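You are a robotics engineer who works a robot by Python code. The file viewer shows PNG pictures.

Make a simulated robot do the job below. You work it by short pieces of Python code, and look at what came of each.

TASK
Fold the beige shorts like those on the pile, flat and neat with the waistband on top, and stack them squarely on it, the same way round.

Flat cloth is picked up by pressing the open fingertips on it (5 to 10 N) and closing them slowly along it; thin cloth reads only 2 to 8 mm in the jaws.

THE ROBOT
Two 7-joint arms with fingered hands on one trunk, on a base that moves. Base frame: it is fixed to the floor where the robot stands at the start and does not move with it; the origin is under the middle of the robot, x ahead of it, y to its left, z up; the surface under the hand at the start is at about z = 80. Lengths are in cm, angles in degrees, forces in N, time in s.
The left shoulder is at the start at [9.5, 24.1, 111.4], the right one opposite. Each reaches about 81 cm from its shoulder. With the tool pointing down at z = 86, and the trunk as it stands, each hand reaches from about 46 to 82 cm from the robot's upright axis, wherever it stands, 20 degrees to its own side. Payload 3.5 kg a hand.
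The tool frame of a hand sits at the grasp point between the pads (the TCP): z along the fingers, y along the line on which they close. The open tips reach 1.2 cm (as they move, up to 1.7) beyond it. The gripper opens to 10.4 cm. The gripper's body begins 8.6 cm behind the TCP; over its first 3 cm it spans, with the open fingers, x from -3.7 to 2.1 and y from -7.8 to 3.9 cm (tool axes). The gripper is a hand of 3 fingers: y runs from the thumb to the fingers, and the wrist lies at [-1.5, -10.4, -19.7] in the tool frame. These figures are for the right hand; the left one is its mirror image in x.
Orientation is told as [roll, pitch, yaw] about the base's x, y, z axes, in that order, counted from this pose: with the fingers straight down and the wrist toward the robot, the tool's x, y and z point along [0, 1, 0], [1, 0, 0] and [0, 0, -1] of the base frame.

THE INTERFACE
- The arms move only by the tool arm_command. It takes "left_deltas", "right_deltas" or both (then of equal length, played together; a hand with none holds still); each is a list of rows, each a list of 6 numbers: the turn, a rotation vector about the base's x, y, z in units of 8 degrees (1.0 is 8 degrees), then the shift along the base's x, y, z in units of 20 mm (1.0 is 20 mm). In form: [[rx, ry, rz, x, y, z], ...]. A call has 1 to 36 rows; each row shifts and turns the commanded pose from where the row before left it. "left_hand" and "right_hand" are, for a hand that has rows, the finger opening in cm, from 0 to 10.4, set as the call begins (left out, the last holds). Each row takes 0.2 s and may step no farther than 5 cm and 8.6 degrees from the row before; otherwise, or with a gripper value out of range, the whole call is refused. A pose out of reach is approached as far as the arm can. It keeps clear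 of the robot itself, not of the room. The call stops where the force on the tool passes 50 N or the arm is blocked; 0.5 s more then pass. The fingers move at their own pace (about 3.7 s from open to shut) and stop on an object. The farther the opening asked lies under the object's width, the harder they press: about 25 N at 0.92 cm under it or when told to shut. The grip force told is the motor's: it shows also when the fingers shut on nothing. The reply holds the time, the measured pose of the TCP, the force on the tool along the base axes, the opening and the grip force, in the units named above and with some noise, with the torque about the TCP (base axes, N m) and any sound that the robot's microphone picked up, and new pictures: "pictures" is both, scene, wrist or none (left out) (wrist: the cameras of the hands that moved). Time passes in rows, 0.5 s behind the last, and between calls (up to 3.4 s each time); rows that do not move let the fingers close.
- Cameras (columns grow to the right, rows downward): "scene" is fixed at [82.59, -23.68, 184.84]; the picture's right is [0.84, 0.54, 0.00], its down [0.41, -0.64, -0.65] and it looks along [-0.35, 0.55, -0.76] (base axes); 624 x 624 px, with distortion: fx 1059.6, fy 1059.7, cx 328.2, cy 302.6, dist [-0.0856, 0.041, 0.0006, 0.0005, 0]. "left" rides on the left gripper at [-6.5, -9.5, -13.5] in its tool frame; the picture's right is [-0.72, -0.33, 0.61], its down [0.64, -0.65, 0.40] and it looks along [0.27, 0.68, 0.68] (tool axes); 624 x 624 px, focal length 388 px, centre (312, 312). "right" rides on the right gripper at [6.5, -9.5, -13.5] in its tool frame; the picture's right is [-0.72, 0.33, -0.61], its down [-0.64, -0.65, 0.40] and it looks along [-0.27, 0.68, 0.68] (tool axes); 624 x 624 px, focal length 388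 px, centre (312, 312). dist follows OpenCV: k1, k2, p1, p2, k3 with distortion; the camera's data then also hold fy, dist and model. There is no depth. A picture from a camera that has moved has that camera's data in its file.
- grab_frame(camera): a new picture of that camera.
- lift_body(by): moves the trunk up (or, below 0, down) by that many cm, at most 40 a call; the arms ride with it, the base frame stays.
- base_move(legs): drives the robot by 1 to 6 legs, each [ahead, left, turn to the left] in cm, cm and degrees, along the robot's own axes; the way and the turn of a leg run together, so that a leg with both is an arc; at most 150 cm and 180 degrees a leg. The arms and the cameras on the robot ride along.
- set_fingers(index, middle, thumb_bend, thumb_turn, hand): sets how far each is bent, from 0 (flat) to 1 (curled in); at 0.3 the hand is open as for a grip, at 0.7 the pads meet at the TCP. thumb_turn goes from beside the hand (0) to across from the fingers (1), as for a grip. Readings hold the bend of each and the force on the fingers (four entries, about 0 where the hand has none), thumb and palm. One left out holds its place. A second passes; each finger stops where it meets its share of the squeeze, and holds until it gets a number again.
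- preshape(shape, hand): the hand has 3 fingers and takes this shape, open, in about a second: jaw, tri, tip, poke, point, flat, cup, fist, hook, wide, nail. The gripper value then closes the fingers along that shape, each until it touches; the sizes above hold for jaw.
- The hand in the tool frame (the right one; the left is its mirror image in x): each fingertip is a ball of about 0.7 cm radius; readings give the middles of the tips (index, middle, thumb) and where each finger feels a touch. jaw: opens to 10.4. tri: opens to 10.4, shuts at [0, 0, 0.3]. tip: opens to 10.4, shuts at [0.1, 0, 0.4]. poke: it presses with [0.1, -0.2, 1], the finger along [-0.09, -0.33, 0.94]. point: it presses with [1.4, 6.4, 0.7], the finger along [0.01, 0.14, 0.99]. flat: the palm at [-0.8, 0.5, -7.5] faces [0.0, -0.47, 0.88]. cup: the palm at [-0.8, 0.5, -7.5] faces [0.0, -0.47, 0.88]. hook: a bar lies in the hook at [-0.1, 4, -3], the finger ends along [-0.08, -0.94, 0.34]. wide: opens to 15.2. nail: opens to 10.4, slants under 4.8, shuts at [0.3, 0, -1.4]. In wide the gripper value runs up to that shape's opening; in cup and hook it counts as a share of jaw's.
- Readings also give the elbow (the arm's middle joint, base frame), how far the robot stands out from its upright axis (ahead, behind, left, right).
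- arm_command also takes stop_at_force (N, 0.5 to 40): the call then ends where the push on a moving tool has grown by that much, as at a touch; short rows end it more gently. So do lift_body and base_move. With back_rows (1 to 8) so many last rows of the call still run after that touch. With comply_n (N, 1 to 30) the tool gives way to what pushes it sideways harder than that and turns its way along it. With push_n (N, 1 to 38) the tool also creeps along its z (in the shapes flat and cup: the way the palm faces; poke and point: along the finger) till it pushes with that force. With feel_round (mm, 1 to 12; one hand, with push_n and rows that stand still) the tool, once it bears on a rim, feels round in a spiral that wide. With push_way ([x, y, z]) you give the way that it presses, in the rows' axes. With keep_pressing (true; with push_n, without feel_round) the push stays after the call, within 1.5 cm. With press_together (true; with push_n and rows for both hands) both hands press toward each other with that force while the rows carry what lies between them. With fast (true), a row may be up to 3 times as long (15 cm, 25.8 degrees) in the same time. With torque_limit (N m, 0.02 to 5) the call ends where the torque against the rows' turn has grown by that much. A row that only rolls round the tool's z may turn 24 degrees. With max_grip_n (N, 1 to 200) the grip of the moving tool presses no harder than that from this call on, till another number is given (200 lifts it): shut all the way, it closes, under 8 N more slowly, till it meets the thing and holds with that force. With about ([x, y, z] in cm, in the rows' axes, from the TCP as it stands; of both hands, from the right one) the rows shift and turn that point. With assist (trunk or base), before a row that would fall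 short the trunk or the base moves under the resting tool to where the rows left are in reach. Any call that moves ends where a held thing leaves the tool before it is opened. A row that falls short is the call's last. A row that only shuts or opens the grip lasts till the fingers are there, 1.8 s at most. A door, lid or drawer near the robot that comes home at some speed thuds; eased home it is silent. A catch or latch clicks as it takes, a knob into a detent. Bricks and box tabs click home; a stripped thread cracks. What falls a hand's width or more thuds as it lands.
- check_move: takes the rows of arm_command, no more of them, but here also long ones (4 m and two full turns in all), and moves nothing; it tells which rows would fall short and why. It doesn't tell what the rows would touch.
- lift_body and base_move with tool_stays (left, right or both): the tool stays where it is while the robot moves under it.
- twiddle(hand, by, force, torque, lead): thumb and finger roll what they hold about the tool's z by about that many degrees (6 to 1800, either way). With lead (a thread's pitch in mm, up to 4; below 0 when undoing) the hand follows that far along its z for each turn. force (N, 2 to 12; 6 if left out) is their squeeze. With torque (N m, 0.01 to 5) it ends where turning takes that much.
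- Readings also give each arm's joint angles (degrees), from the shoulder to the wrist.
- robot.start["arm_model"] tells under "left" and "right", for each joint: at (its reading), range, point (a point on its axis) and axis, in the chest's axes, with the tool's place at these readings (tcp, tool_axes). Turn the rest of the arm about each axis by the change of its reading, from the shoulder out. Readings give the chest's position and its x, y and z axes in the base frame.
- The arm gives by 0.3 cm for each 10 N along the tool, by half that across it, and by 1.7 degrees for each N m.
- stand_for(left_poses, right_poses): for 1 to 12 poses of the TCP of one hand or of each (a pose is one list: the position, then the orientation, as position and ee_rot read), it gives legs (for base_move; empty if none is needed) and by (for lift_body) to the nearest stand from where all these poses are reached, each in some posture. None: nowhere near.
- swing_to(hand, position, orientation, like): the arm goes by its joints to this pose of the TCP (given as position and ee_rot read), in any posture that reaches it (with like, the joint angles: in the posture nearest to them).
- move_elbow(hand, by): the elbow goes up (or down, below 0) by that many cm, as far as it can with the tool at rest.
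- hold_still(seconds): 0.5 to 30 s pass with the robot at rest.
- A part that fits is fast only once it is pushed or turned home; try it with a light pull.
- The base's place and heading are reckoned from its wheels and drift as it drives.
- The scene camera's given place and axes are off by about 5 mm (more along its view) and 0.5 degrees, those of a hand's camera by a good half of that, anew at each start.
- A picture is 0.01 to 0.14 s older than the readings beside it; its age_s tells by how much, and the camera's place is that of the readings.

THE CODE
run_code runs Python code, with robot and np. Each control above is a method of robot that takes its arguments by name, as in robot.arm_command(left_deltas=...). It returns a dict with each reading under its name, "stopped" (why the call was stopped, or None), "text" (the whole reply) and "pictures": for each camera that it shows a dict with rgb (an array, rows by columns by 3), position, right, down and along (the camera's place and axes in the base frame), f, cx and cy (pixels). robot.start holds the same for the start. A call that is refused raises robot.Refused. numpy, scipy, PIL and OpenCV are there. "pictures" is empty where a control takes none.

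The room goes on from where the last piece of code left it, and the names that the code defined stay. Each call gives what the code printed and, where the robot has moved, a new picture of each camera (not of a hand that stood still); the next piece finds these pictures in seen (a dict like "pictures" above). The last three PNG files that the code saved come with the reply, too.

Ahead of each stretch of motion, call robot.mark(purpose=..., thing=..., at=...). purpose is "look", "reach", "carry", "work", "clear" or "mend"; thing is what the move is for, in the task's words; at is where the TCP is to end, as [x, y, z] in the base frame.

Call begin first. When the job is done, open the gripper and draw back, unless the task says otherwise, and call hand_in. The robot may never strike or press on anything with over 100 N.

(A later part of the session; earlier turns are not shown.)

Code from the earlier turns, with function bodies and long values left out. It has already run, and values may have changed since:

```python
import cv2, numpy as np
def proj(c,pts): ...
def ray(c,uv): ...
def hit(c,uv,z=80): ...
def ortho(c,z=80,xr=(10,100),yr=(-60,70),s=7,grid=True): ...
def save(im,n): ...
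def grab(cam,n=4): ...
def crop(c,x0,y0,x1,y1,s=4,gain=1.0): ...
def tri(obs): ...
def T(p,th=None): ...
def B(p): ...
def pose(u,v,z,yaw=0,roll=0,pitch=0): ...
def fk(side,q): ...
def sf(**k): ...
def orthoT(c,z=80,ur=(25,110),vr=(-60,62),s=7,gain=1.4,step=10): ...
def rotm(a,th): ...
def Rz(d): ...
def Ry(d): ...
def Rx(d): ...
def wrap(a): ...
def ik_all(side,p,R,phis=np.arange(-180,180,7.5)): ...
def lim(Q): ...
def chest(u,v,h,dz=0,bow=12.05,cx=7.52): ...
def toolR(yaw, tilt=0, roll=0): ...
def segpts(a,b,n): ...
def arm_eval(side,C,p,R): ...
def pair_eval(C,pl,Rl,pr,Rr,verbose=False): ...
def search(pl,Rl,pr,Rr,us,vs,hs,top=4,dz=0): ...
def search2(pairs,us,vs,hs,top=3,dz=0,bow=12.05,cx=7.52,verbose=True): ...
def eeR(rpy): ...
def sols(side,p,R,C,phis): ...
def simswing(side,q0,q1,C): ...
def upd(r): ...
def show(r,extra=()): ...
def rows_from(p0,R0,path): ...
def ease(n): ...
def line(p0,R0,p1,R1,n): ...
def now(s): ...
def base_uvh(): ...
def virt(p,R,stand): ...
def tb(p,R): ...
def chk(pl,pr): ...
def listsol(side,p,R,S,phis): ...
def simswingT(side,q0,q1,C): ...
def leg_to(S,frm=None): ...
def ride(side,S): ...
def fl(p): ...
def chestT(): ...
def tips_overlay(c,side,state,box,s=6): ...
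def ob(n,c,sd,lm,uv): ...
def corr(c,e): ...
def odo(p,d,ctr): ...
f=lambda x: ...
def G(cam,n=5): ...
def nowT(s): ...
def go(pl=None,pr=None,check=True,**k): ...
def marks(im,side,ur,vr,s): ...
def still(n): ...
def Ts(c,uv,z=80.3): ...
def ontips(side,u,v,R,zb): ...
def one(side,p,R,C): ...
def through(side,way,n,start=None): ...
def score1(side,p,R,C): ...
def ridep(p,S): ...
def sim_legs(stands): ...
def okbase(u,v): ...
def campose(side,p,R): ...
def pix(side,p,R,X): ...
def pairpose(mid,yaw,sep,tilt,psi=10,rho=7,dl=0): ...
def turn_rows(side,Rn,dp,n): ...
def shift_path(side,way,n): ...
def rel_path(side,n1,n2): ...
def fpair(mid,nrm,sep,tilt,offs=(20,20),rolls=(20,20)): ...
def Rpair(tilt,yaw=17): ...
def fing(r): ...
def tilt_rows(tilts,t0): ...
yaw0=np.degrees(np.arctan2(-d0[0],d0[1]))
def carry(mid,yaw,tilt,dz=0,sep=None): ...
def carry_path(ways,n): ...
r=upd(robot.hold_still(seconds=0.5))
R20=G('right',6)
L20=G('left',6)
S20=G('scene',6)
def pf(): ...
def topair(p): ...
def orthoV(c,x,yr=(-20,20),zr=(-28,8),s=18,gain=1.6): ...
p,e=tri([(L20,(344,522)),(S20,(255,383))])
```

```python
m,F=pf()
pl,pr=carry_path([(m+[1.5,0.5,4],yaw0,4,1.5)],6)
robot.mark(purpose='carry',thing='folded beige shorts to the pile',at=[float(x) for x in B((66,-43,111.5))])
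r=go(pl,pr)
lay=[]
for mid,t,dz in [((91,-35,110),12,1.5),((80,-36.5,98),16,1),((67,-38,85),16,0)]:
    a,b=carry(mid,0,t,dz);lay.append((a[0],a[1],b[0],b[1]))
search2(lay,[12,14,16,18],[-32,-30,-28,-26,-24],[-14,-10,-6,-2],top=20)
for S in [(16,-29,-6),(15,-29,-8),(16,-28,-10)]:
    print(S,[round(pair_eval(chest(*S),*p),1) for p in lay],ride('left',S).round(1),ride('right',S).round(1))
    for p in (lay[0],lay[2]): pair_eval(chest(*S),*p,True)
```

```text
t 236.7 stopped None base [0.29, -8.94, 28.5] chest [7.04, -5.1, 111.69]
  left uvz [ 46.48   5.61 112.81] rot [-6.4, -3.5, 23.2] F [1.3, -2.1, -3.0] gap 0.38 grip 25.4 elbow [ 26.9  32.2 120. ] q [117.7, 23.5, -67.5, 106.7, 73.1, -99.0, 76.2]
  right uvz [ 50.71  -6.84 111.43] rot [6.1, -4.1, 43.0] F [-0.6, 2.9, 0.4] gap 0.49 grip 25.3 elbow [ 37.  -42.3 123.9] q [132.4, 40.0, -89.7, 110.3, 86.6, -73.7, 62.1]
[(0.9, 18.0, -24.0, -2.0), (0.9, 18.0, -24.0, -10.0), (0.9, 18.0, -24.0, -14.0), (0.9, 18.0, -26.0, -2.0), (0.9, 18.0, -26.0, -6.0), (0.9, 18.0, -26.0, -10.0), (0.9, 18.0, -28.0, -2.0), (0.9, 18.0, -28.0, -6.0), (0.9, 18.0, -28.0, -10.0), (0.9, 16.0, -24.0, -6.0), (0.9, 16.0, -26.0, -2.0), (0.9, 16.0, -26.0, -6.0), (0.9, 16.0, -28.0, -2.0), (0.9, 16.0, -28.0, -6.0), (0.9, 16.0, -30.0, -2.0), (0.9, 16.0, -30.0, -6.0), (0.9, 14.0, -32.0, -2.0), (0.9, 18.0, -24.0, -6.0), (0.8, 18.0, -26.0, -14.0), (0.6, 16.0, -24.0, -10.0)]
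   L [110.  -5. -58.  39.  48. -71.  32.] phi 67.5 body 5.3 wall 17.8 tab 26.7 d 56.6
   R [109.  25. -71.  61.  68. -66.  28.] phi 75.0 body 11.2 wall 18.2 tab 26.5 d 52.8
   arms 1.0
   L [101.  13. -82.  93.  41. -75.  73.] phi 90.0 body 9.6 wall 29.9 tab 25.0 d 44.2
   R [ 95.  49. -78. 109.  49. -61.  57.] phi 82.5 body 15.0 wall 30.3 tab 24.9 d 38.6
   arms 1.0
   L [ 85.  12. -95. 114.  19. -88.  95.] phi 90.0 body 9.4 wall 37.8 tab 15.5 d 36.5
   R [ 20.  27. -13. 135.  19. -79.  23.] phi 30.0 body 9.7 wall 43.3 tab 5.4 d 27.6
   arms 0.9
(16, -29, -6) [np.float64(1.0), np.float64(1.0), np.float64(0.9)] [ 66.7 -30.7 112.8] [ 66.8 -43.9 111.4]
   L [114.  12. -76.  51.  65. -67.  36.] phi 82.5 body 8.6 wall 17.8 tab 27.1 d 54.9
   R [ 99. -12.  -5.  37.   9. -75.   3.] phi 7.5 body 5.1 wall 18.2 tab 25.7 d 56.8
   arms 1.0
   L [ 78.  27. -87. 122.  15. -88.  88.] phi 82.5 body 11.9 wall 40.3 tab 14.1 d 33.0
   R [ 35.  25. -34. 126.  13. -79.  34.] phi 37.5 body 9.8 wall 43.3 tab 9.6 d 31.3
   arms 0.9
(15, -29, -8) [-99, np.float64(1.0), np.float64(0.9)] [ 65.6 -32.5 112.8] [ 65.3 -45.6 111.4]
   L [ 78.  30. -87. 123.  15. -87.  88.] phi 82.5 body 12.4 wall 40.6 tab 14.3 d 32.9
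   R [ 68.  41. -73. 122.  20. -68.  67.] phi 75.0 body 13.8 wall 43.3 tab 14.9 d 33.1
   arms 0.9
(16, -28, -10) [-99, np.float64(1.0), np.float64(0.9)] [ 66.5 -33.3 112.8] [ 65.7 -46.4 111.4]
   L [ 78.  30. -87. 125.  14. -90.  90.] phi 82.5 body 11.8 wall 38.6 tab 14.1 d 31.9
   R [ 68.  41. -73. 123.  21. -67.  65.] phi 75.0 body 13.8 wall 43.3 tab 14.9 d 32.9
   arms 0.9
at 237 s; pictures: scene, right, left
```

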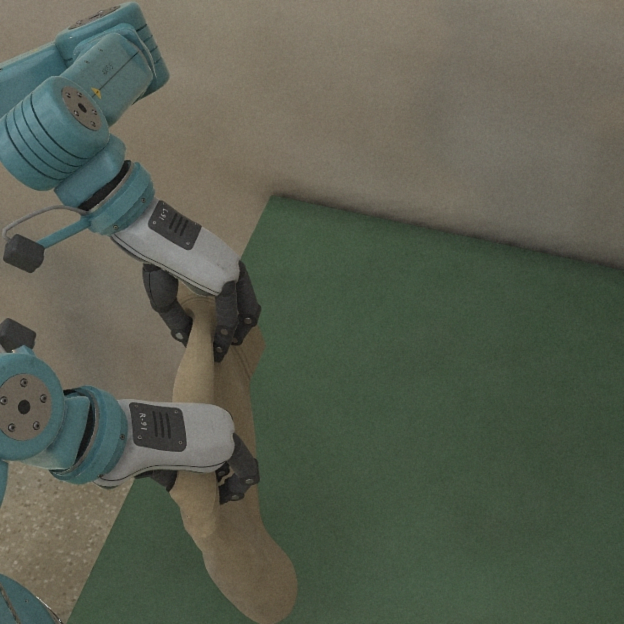

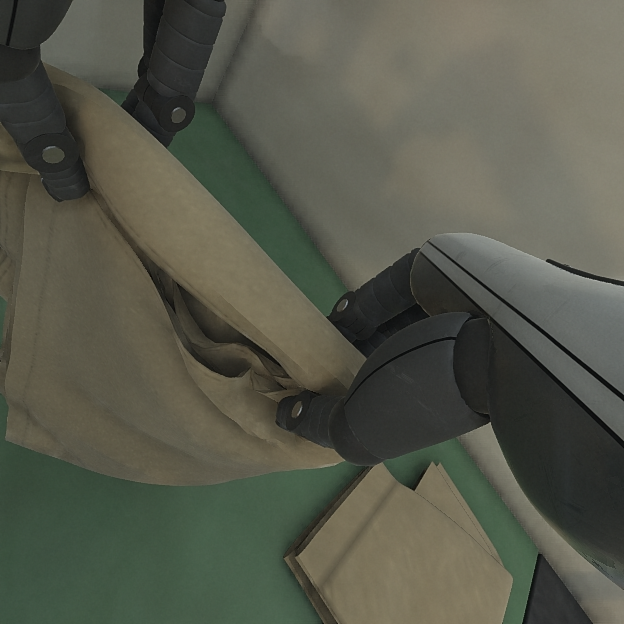

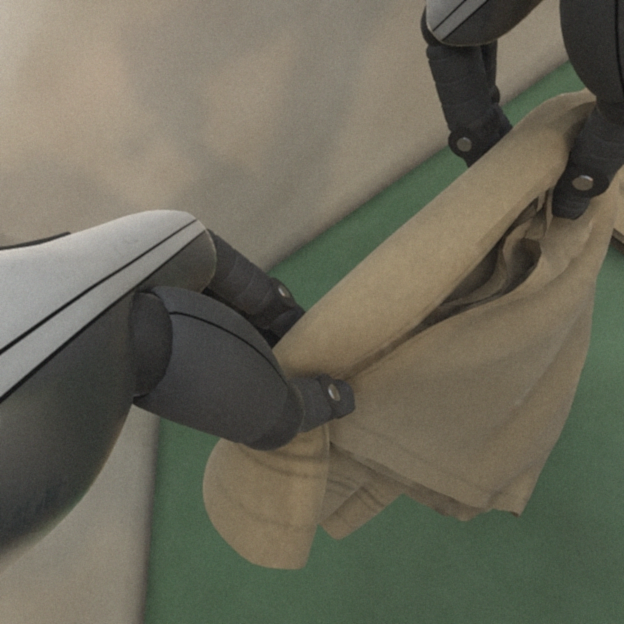

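```python
S7=(17,-27.5,-6)
legs,ps=sim_legs([S7]);print(legs,min(np.hypot(p[0]-38,p[1]+49) for p in ps),max(p[0] for p in ps))
robot.mark(purpose='carry',thing='folded beige shorts to the pile',at=[float(x) for x in B(ride('right',S7))])
r=upd(robot.base_move(legs=legs));show(r);print(base_uvh())
R21=G('right',4);L21=G('left',4)
save(np.hstack([crop(L21,0,0,624,624,1.4,1.4),crop(R21,0,0,624,624,1.4,1.6)]),'b.png')
a=orthoT(R21,82.5,(50,100),(-60,-10),14,gain=1.6,step=5);b=orthoT(L21,82.5,(50,100),(-60,-10),14,gain=1.4,step=5)
save(np.hstack([b,a]),'a.png')
```

```text
[[18.22911200856472, -19.946190845931866, -18.3]] 30.054046391148795 17.00005104845492
t 240.2 stopped None base [24.05, -21.41, 10.4] chest [31.66, -20.05, 111.69]
  left uvz [ 67.82 -29.02 112.78] rot [-6.4, -3.5, 5.1] F [1.7, -2.6, -2.4] gap 0.38 grip 25.1 elbow [ 57.4   2.4 120. ] q [117.7, 23.5, -67.6, 106.7, 73.0, -98.9, 76.2]
  right uvz [ 67.93 -42.15 111.36] rot [6.1, -4.0, 24.9] F [0.0, 1.8, 0.8] gap 0.46 grip 24.7 elbow [ 43.9 -71.5 123.9] q [132.4, 40.1, -89.7, 110.4, 86.5, -73.7, 62.1]
(np.float64(17.121863560230583), np.float64(-27.269623910586816), -5.799999999999999)
at 244 s; pictures: scene, right, left, b.png, a.png
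```

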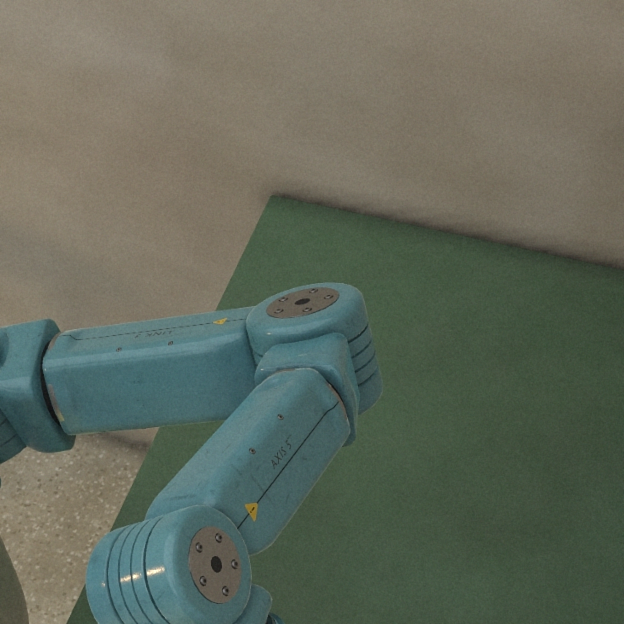

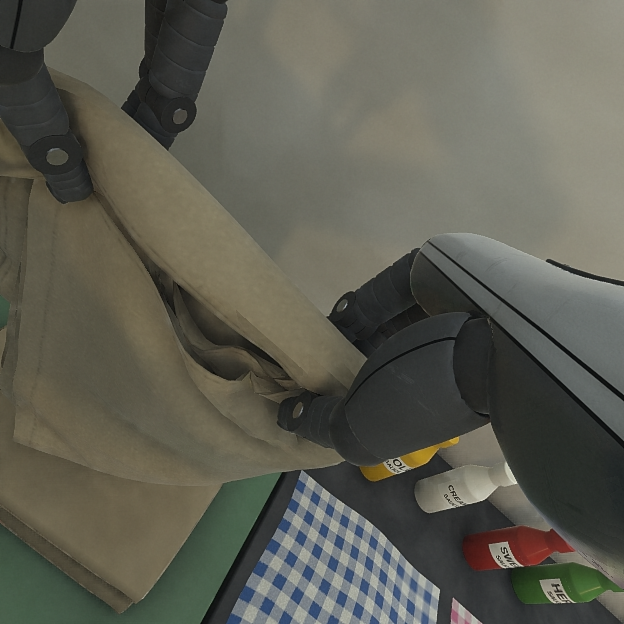

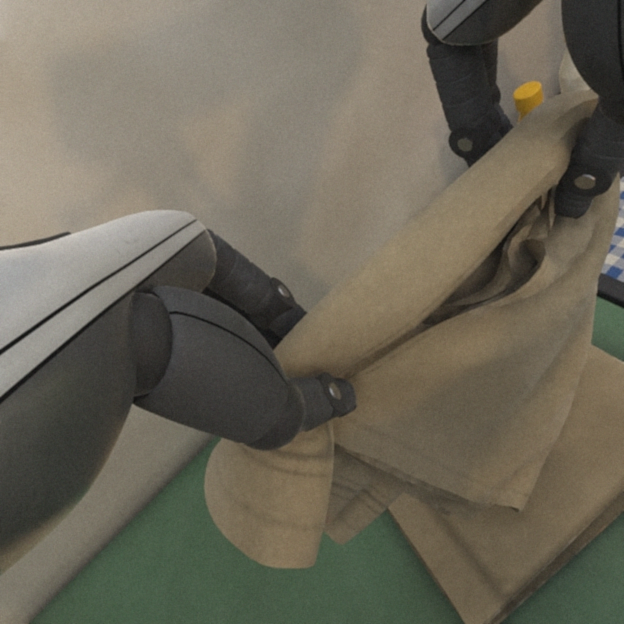

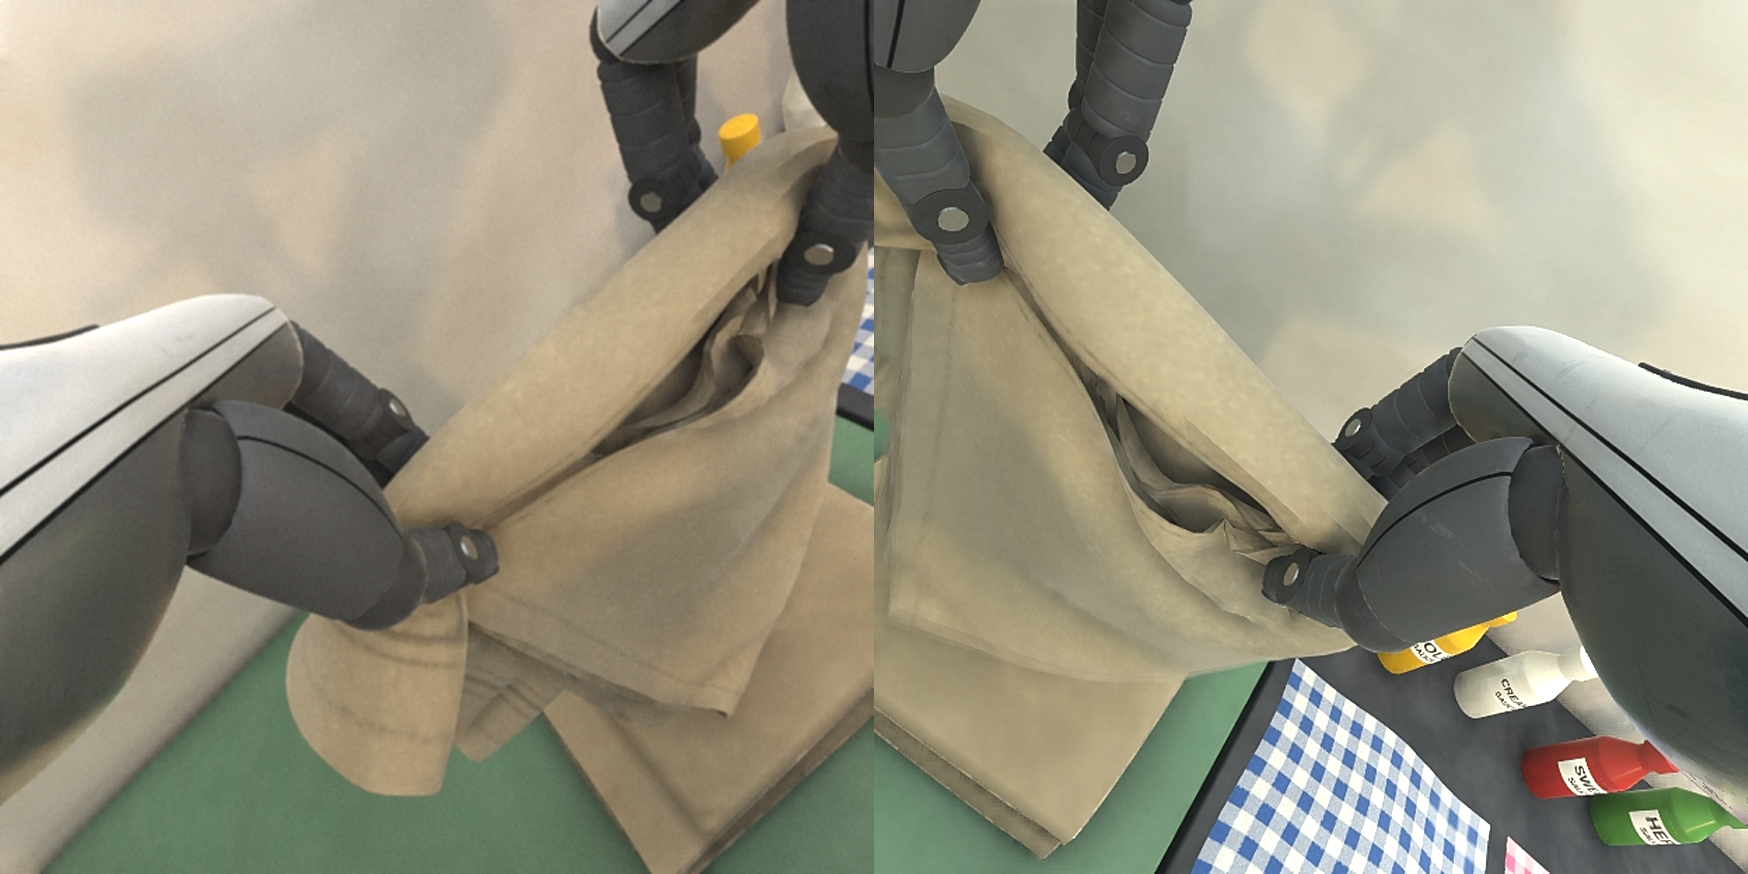

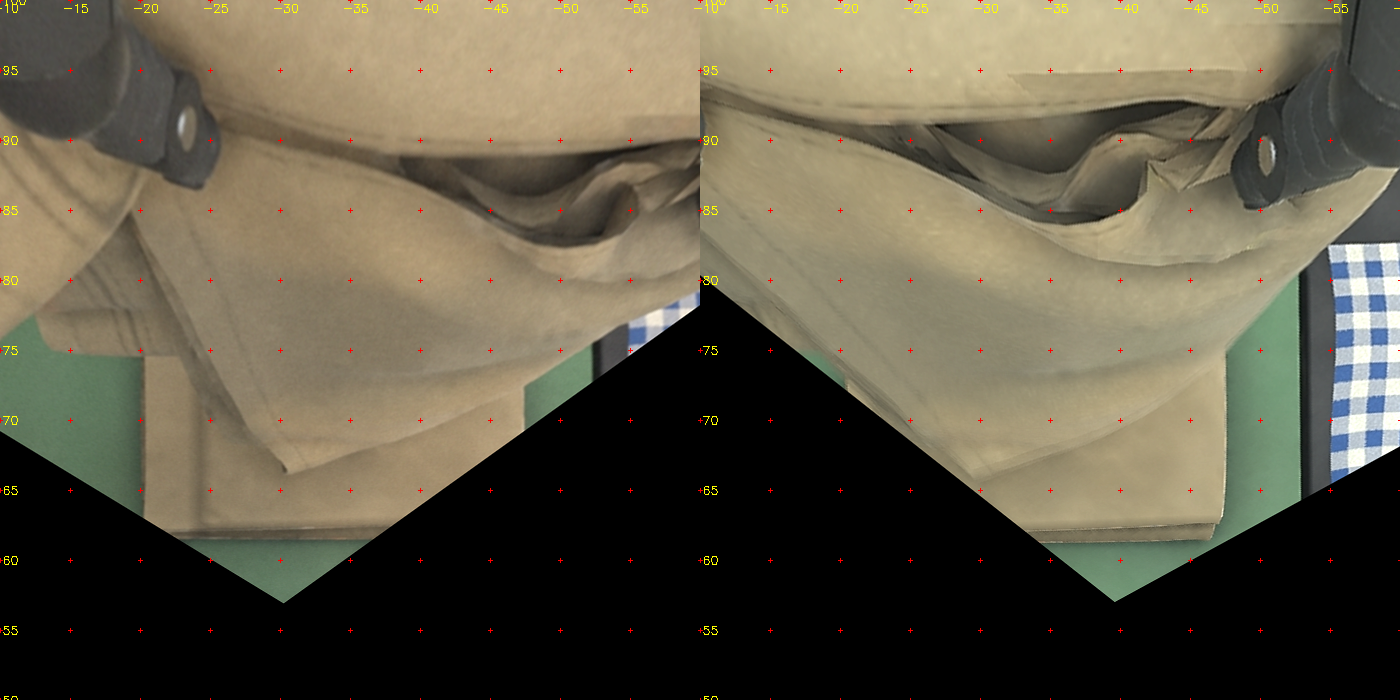

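```python
pl,pr=carry_path([((82,-34,111.5),0,18,1.5),((95.3,-33.2,109.2),0,32,1.5)],16)
chk(pl,pr)
robot.mark(purpose='carry',thing='folded beige shorts onto the pile',at=[float(x) for x in B((69.9,-42.7,84.8))])
r=go(pl,pr)
R22=G('right',1);L22=G('left',1)
save(np.hstack([crop(L22,0,0,624,624,1.4,1.4),crop(R22,0,0,624,624,1.4,1.6)]),'b.png')
```

```text
every row is in reach
t 247.3 stopped None base [24.09, -21.43, 10.4] chest [31.65, -20.05, 111.75]
  left uvz [ 95.34 -26.73 109.87] rot [0.0, -31.5, 2.4] F [0.0, -1.5, -1.3] gap 0.38 grip 25.1 elbow [ 59.1  -0.4 114.1] q [106.3, 18.8, -76.7, 67.3, 39.5, -54.2, 51.1]
  right uvz [ 95.32 -39.67 108.38] rot [2.0, -31.8, 25.5] F [0.3, 4.2, -0.7] gap 0.46 grip 25.7 elbow [ 53.1 -59.7 117.1] q [113.6, 13.9, -94.9, 57.7, 55.6, -36.4, 50.9]
at 249 s; pictures: scene, right, left, b.png
```

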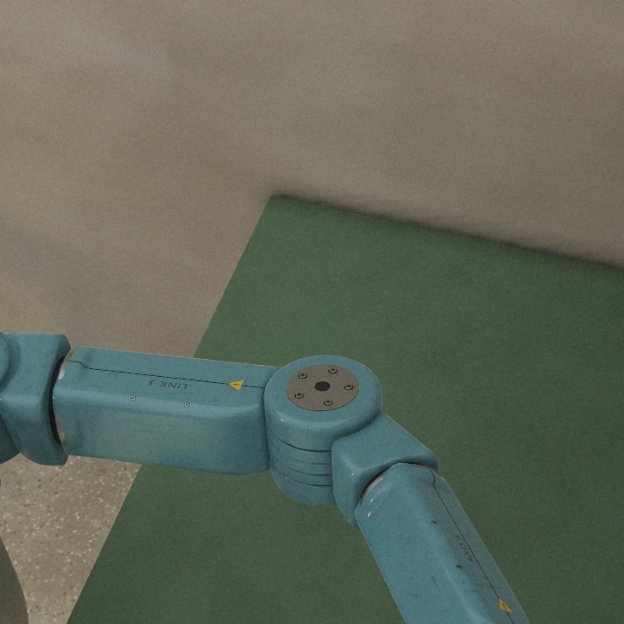

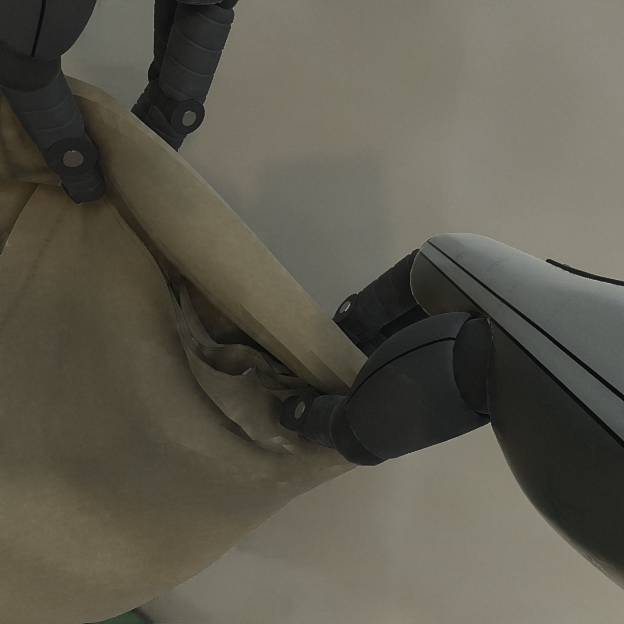

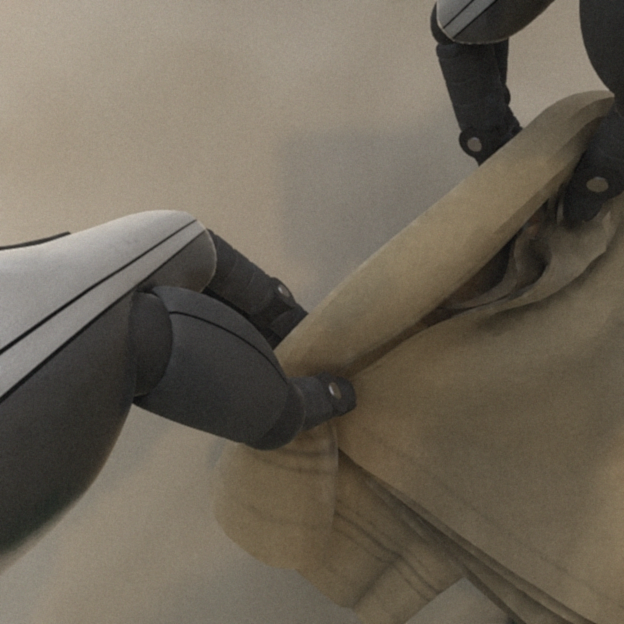

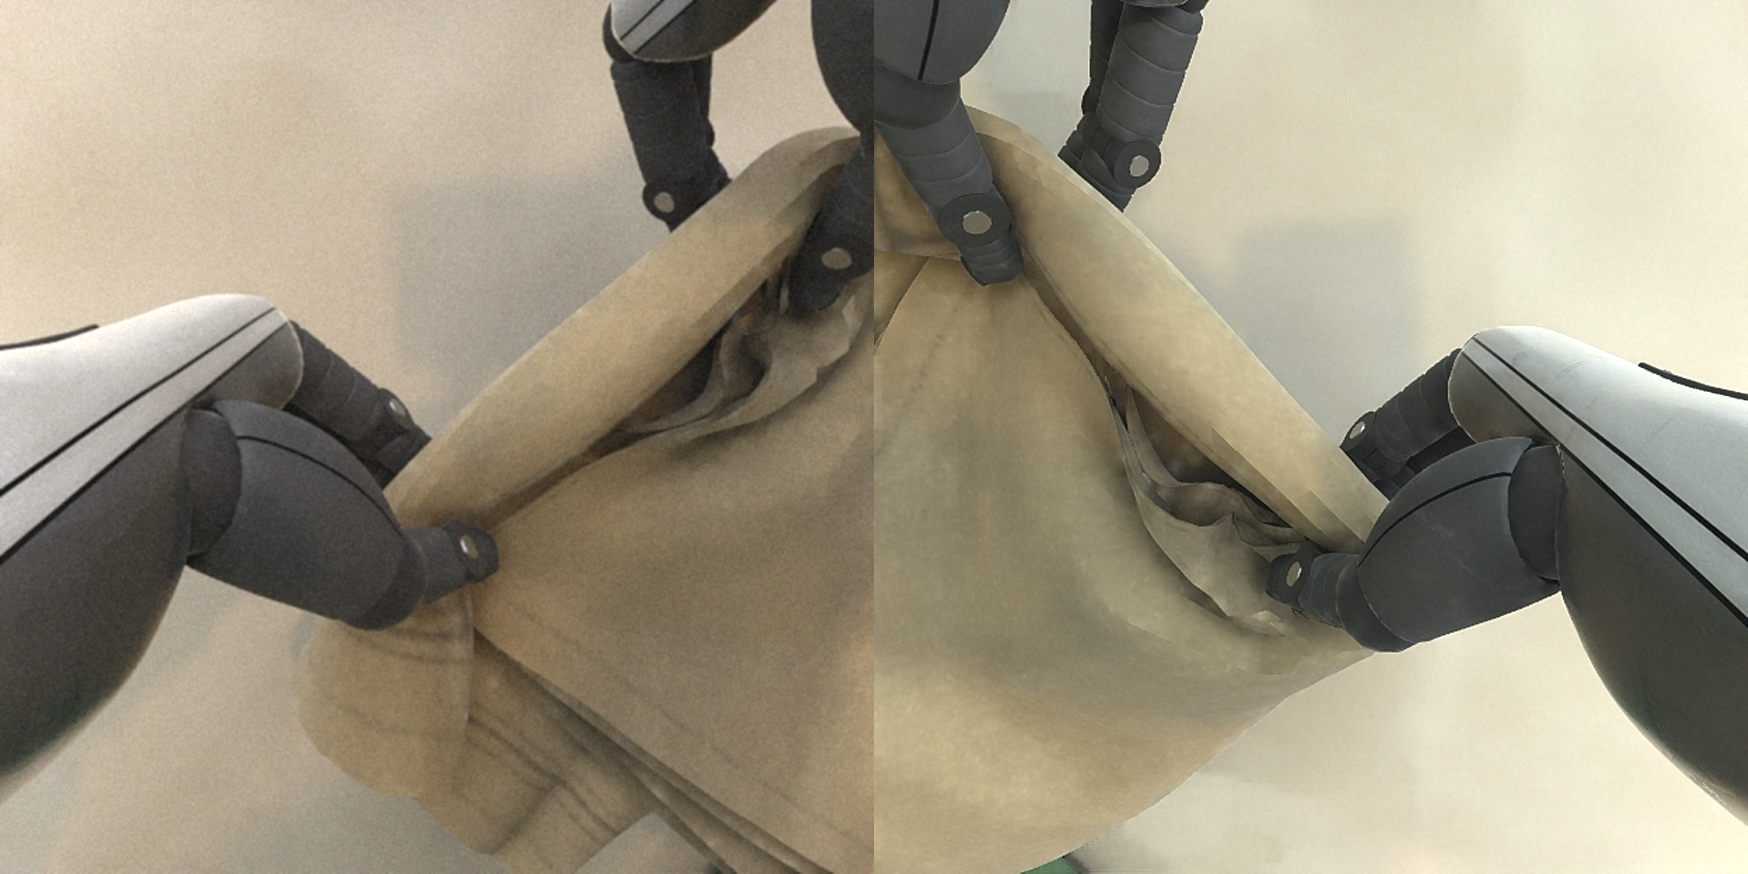

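```python
pl,pr=carry_path([((94.2,-33.2,105.9),0,30,1.5),((89.3,-33.6,103.9),0,22,1.5),((85,-34.3,99.7),0.5,10,1.4)],14)
r=go(pl,pr)
R23=G('right',3);L23=G('left',3)
save(np.hstack([crop(L23,0,0,624,624,1.4,1.5),crop(R23,0,0,624,624,1.4,1.7)]),'b.png')
```

```text
t 251.7 stopped None base [24.09, -21.43, 10.4] chest [31.65, -20.06, 111.7]
  left uvz [ 84.91 -27.77 100.43] rot [-5.2, -9.8, 4.9] F [1.0, -3.6, -1.6] gap 0.38 grip 25.7 elbow [ 58.9   1.9 111.7] q [101.5, 23.3, -76.6, 84.4, 52.2, -72.1, 58.4]
  right uvz [ 84.99 -40.85  99.07] rot [5.4, -10.6, 25.1] F [-0.5, 4.4, 0.9] gap 0.42 grip 25.0 elbow [ 51.2 -65.2 116.3] q [113.0, 24.9, -97.5, 79.9, 68.3, -51.0, 52.5]
at 253 s; pictures: scene, right, left, b.png
```

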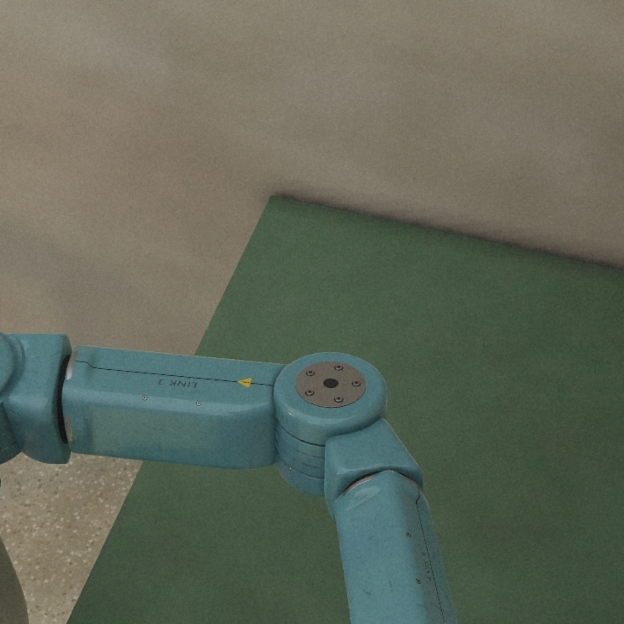

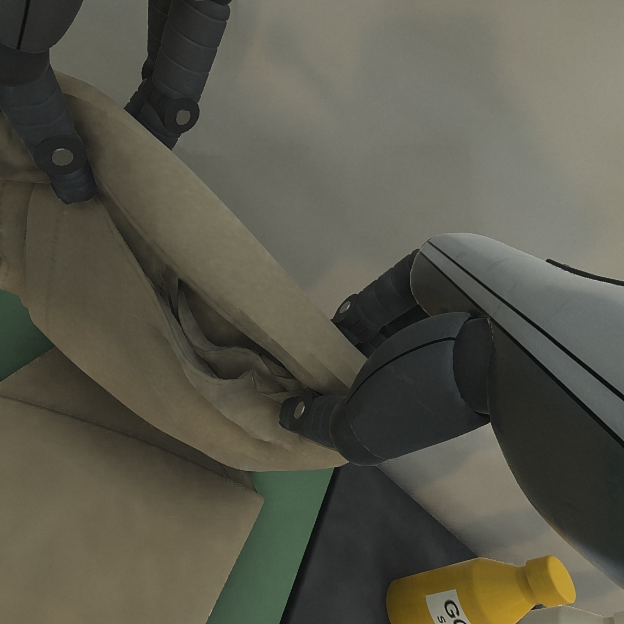

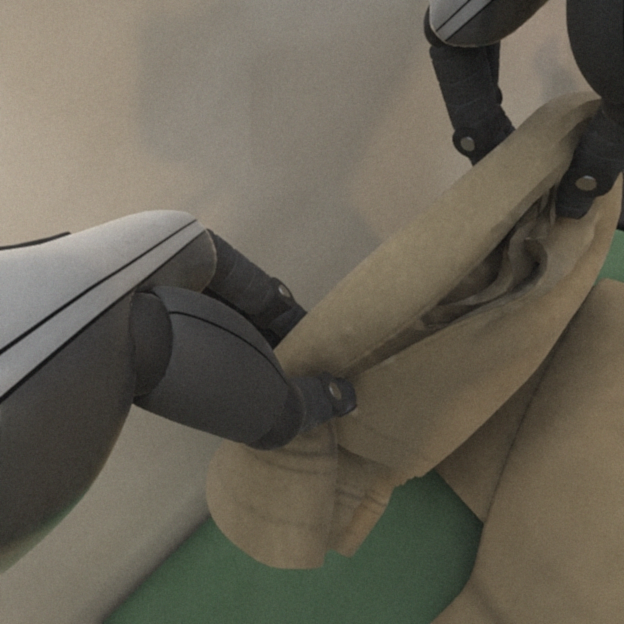

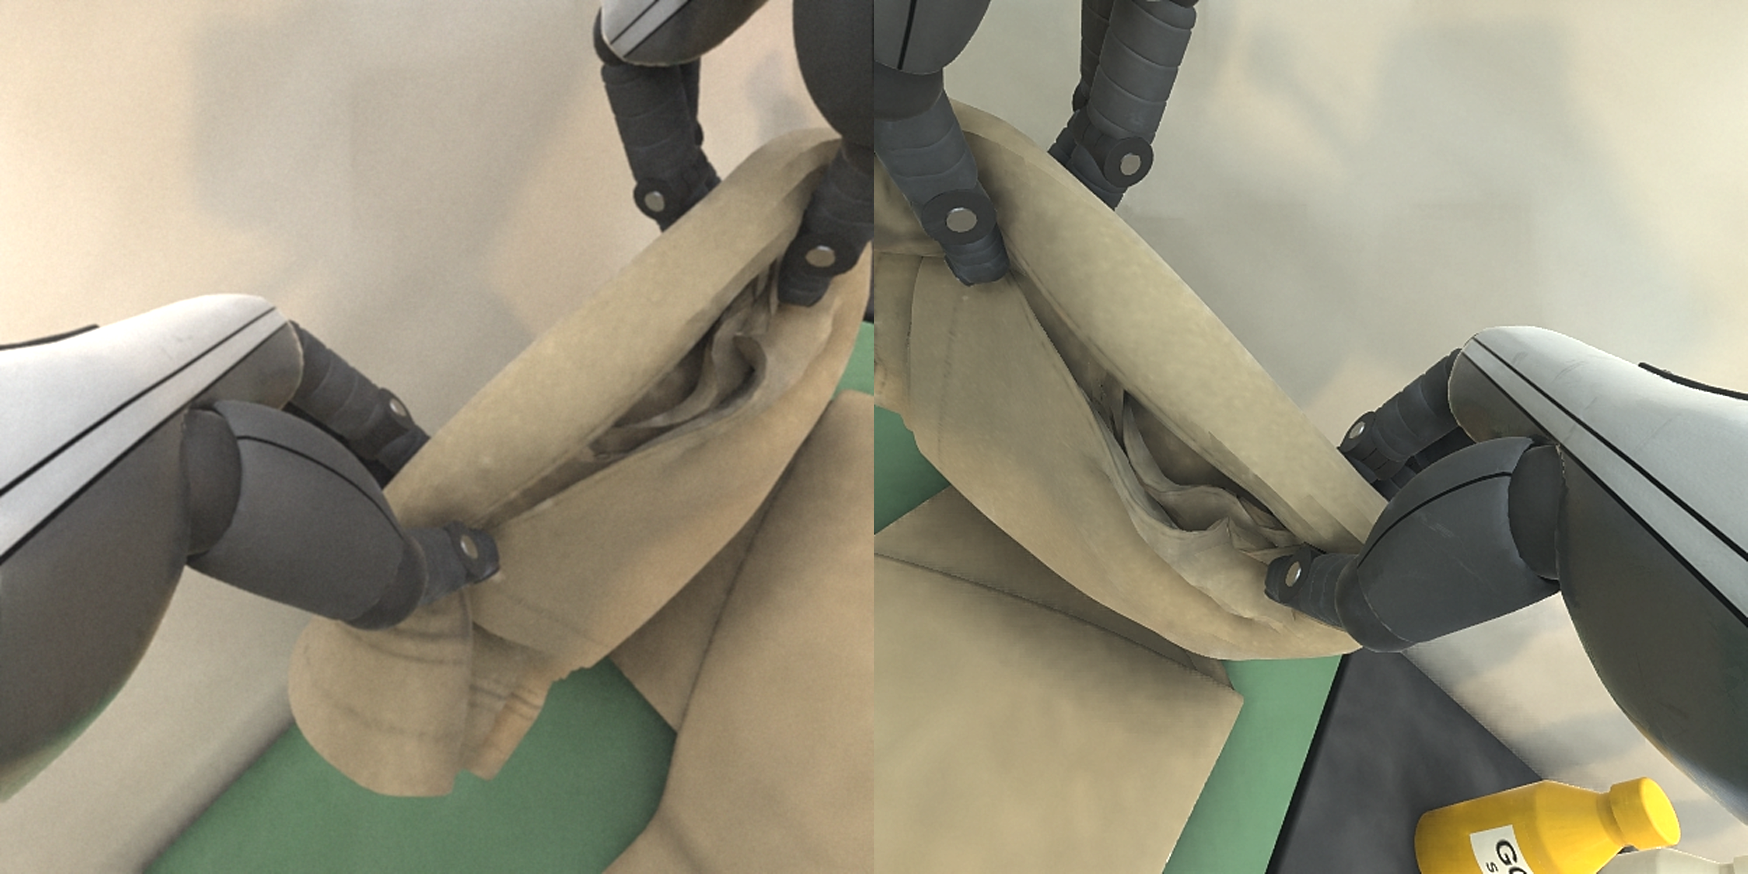

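```python
a=orthoT(R23,82.5,(60,100),(-55,-15),14,gain=1.7,step=5);b=orthoT(L23,82.5,(60,100),(-55,-15),14,gain=1.5,step=5)
pl,pr=carry_path([((77,-35.5,92),1.5,14,1.2),((71.3,-36.2,87),3.5,16,0.6)],14)
r=go(pl,pr)
R24=G('right',3);L24=G('left',3)
save(np.hstack([crop(L24,0,0,624,624,1.4,1.4),crop(R24,0,0,624,624,1.4,1.6)]),'b.png')
a2=orthoT(R24,83,(55,95),(-55,-15),14,gain=1.7,step=5);b2=orthoT(L24,83,(55,95),(-55,-15),14,gain=1.5,step=5)
save(np.vstack([np.hstack([b,a]),np.hstack([b2,a2])]),'a.png')
```

```text
t 255.9 stopped None base [24.09, -21.43, 10.4] chest [31.65, -20.05, 111.72]
  left uvz [ 70.97 -29.74  87.35] rot [-4.2, -15.8, 7.6] F [0.4, -1.5, 0.2] gap 0.11 grip 14.9 elbow [ 57.4   3.4 103.5] q [85.9, 26.1, -89.3, 118.6, 21.4, -87.2, 91.2]
  right uvz [ 71.69 -42.76  86.77] rot [4.5, -16.0, 28.0] F [1.6, 4.5, 0.2] gap 0.46 grip 25.1 elbow [ 45.6 -73.5 108.9] q [97.8, 44.3, -102.5, 119.5, 26.5, -54.6, 82.9]
at 256 s; pictures: scene, right, left, b.png, a.png
```

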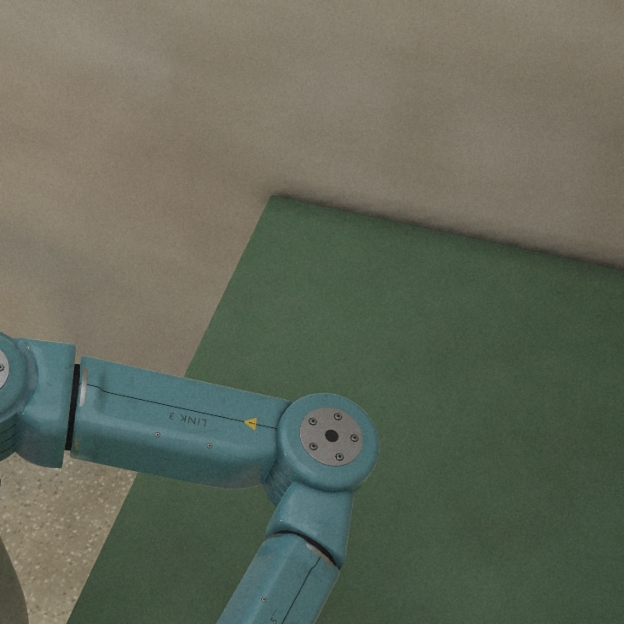

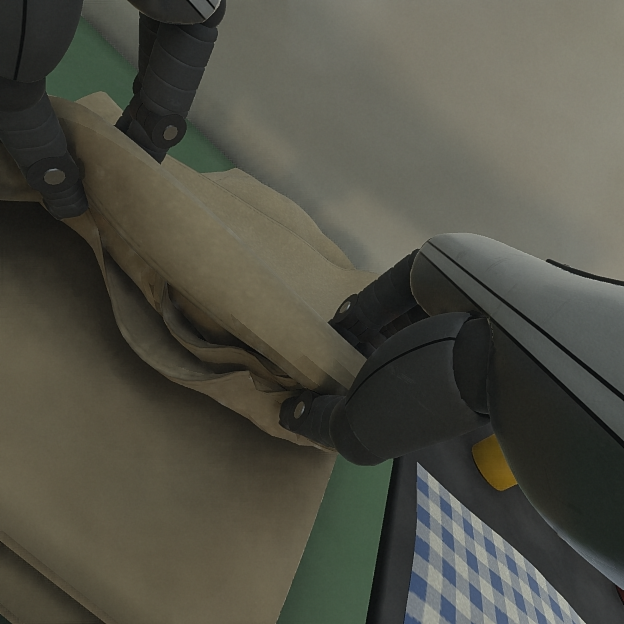

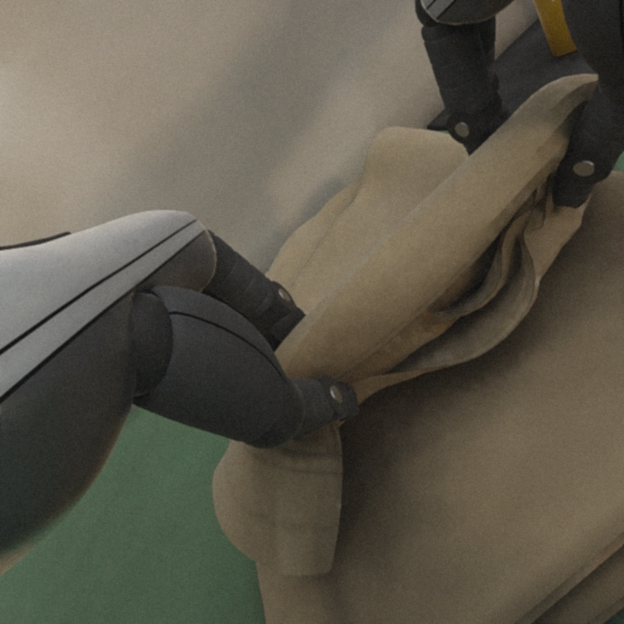

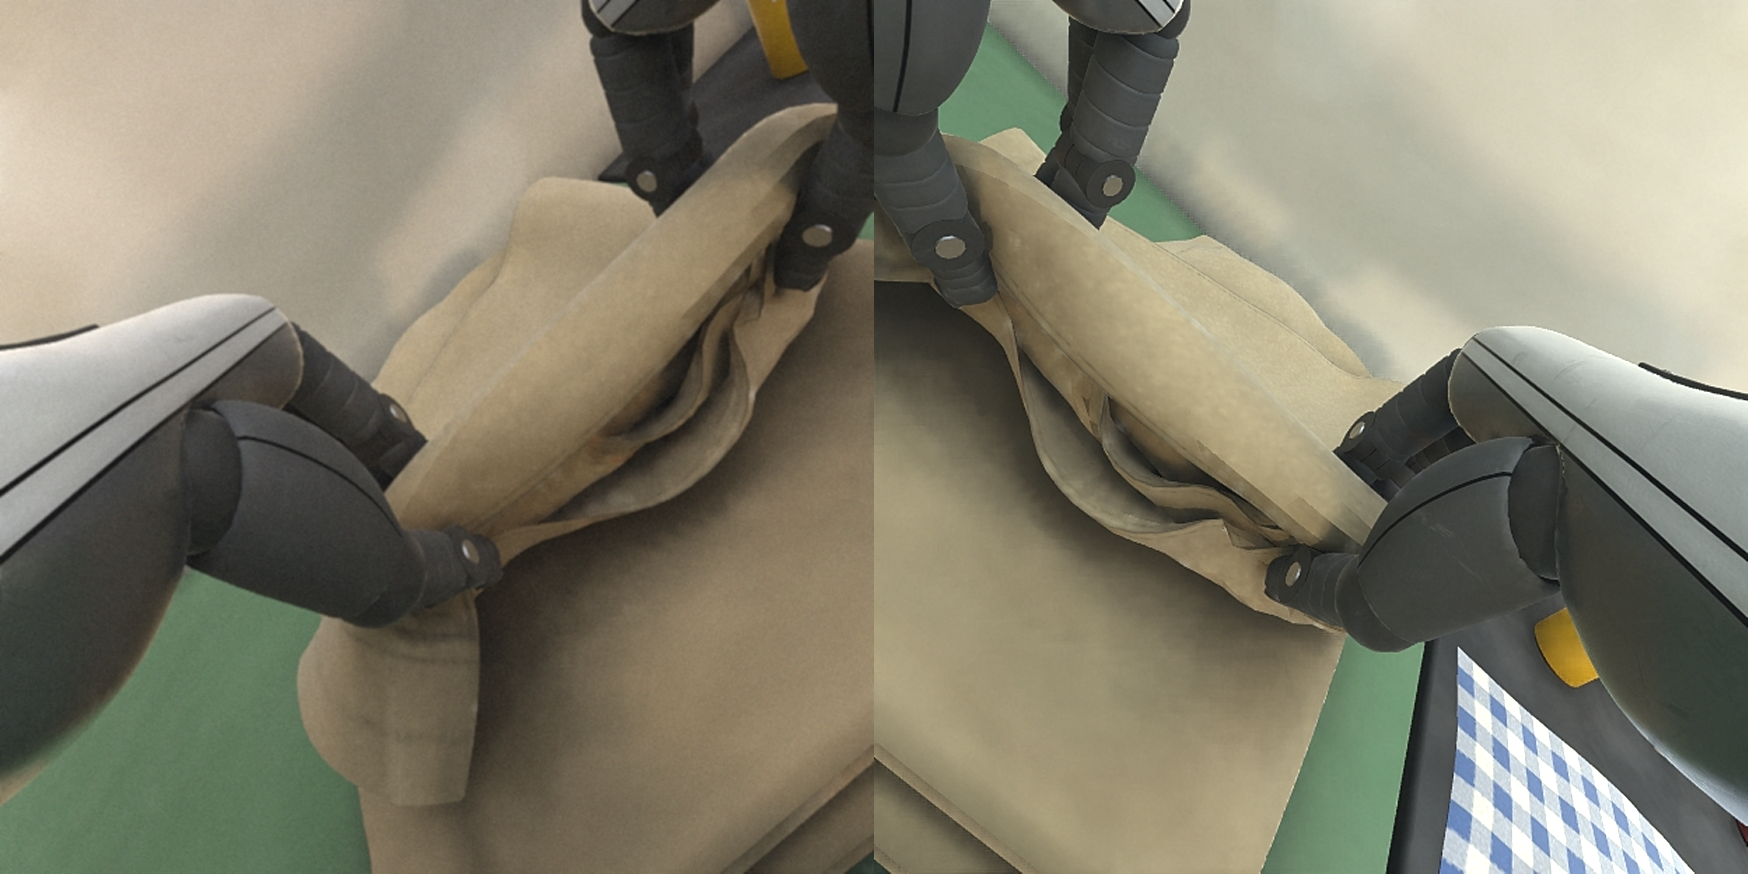

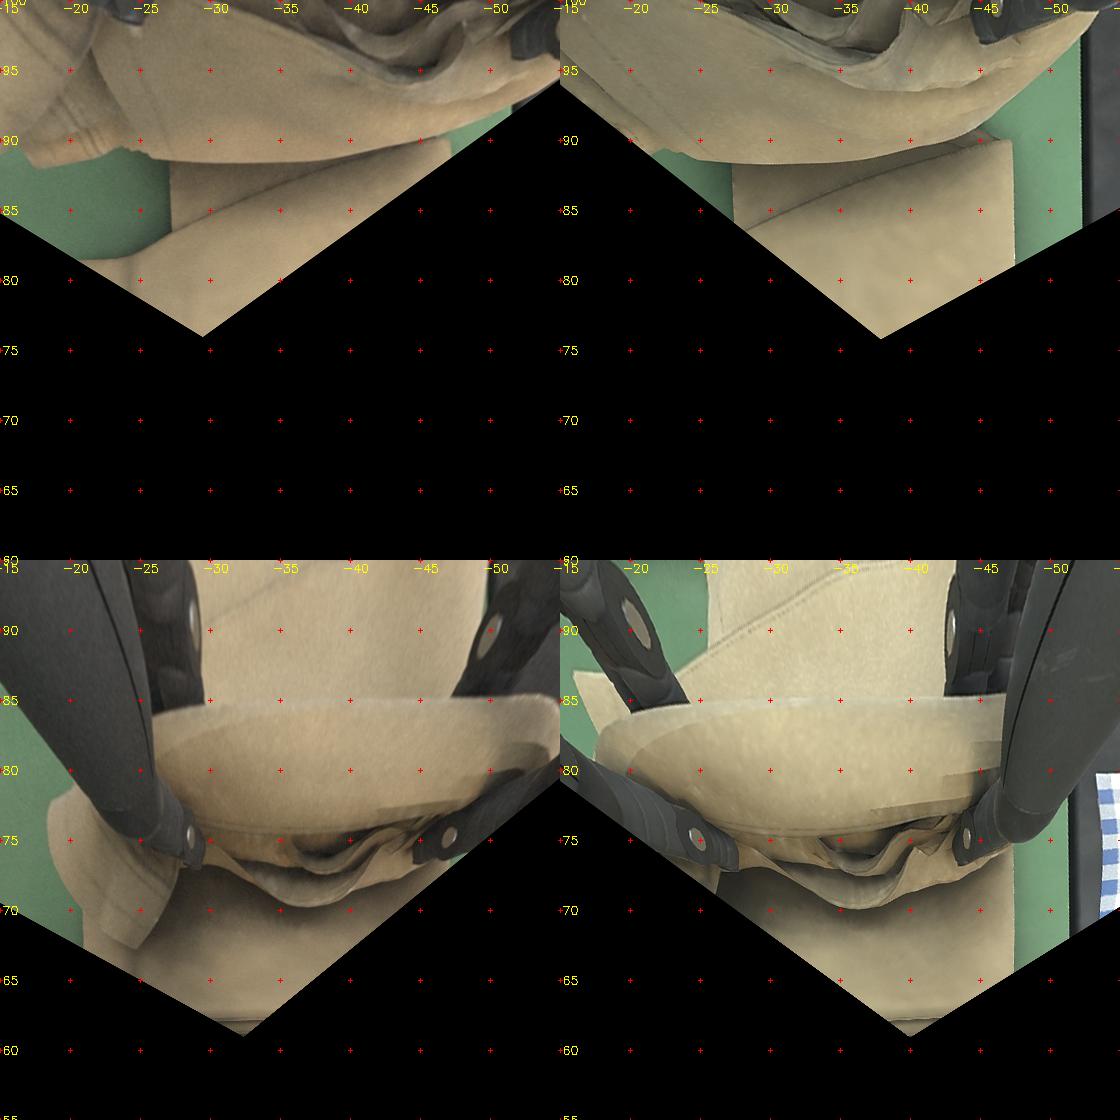

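```python
out=[]
for z in (83.3,85):
    out.append(np.hstack([orthoT(L24,z,(66,106),(-55,-10),14,gain=1.4,step=5),orthoT(R24,z,(66,106),(-55,-10),14,gain=1.6,step=5)]))
save(np.vstack(out),'a.png')
save(np.hstack([crop(L24,230,90,500,360,3,1.6),crop(R24,130,80,400,350,3,1.8)]),'b.png')
fing(r)
print(T(L24['position']),T(R24['position']))
```

```text
['left_wrist_torque: [-0.06, 0.01, -0.08]', 'left_finger forces: [0.0, 0.1, 0.1, 0.1, 0.1, 0.0]', 'left_fingertips: [[-0.49, 0.88, 0.57], [1.13, 1.06, 0.45], [-0.24, -0.86, 0.34]]', 'right_wrist_torque: [-0.23, 0.12, -0.05]', 'right_finger forces: [0.0, 0.0, 0.1, 0.0, 0.1, 0.0]', 'right_fingertips: [[0.44, 1.0, 0.56], [-1.13, 1.21, 0.39], [-0.06, -0.83, 0.23]]']
[ 57.78907839 -32.98311057  97.84365379] [ 57.58429558 -39.80048001  97.85294182]
at 256 s; pictures: a.png, b.png
```

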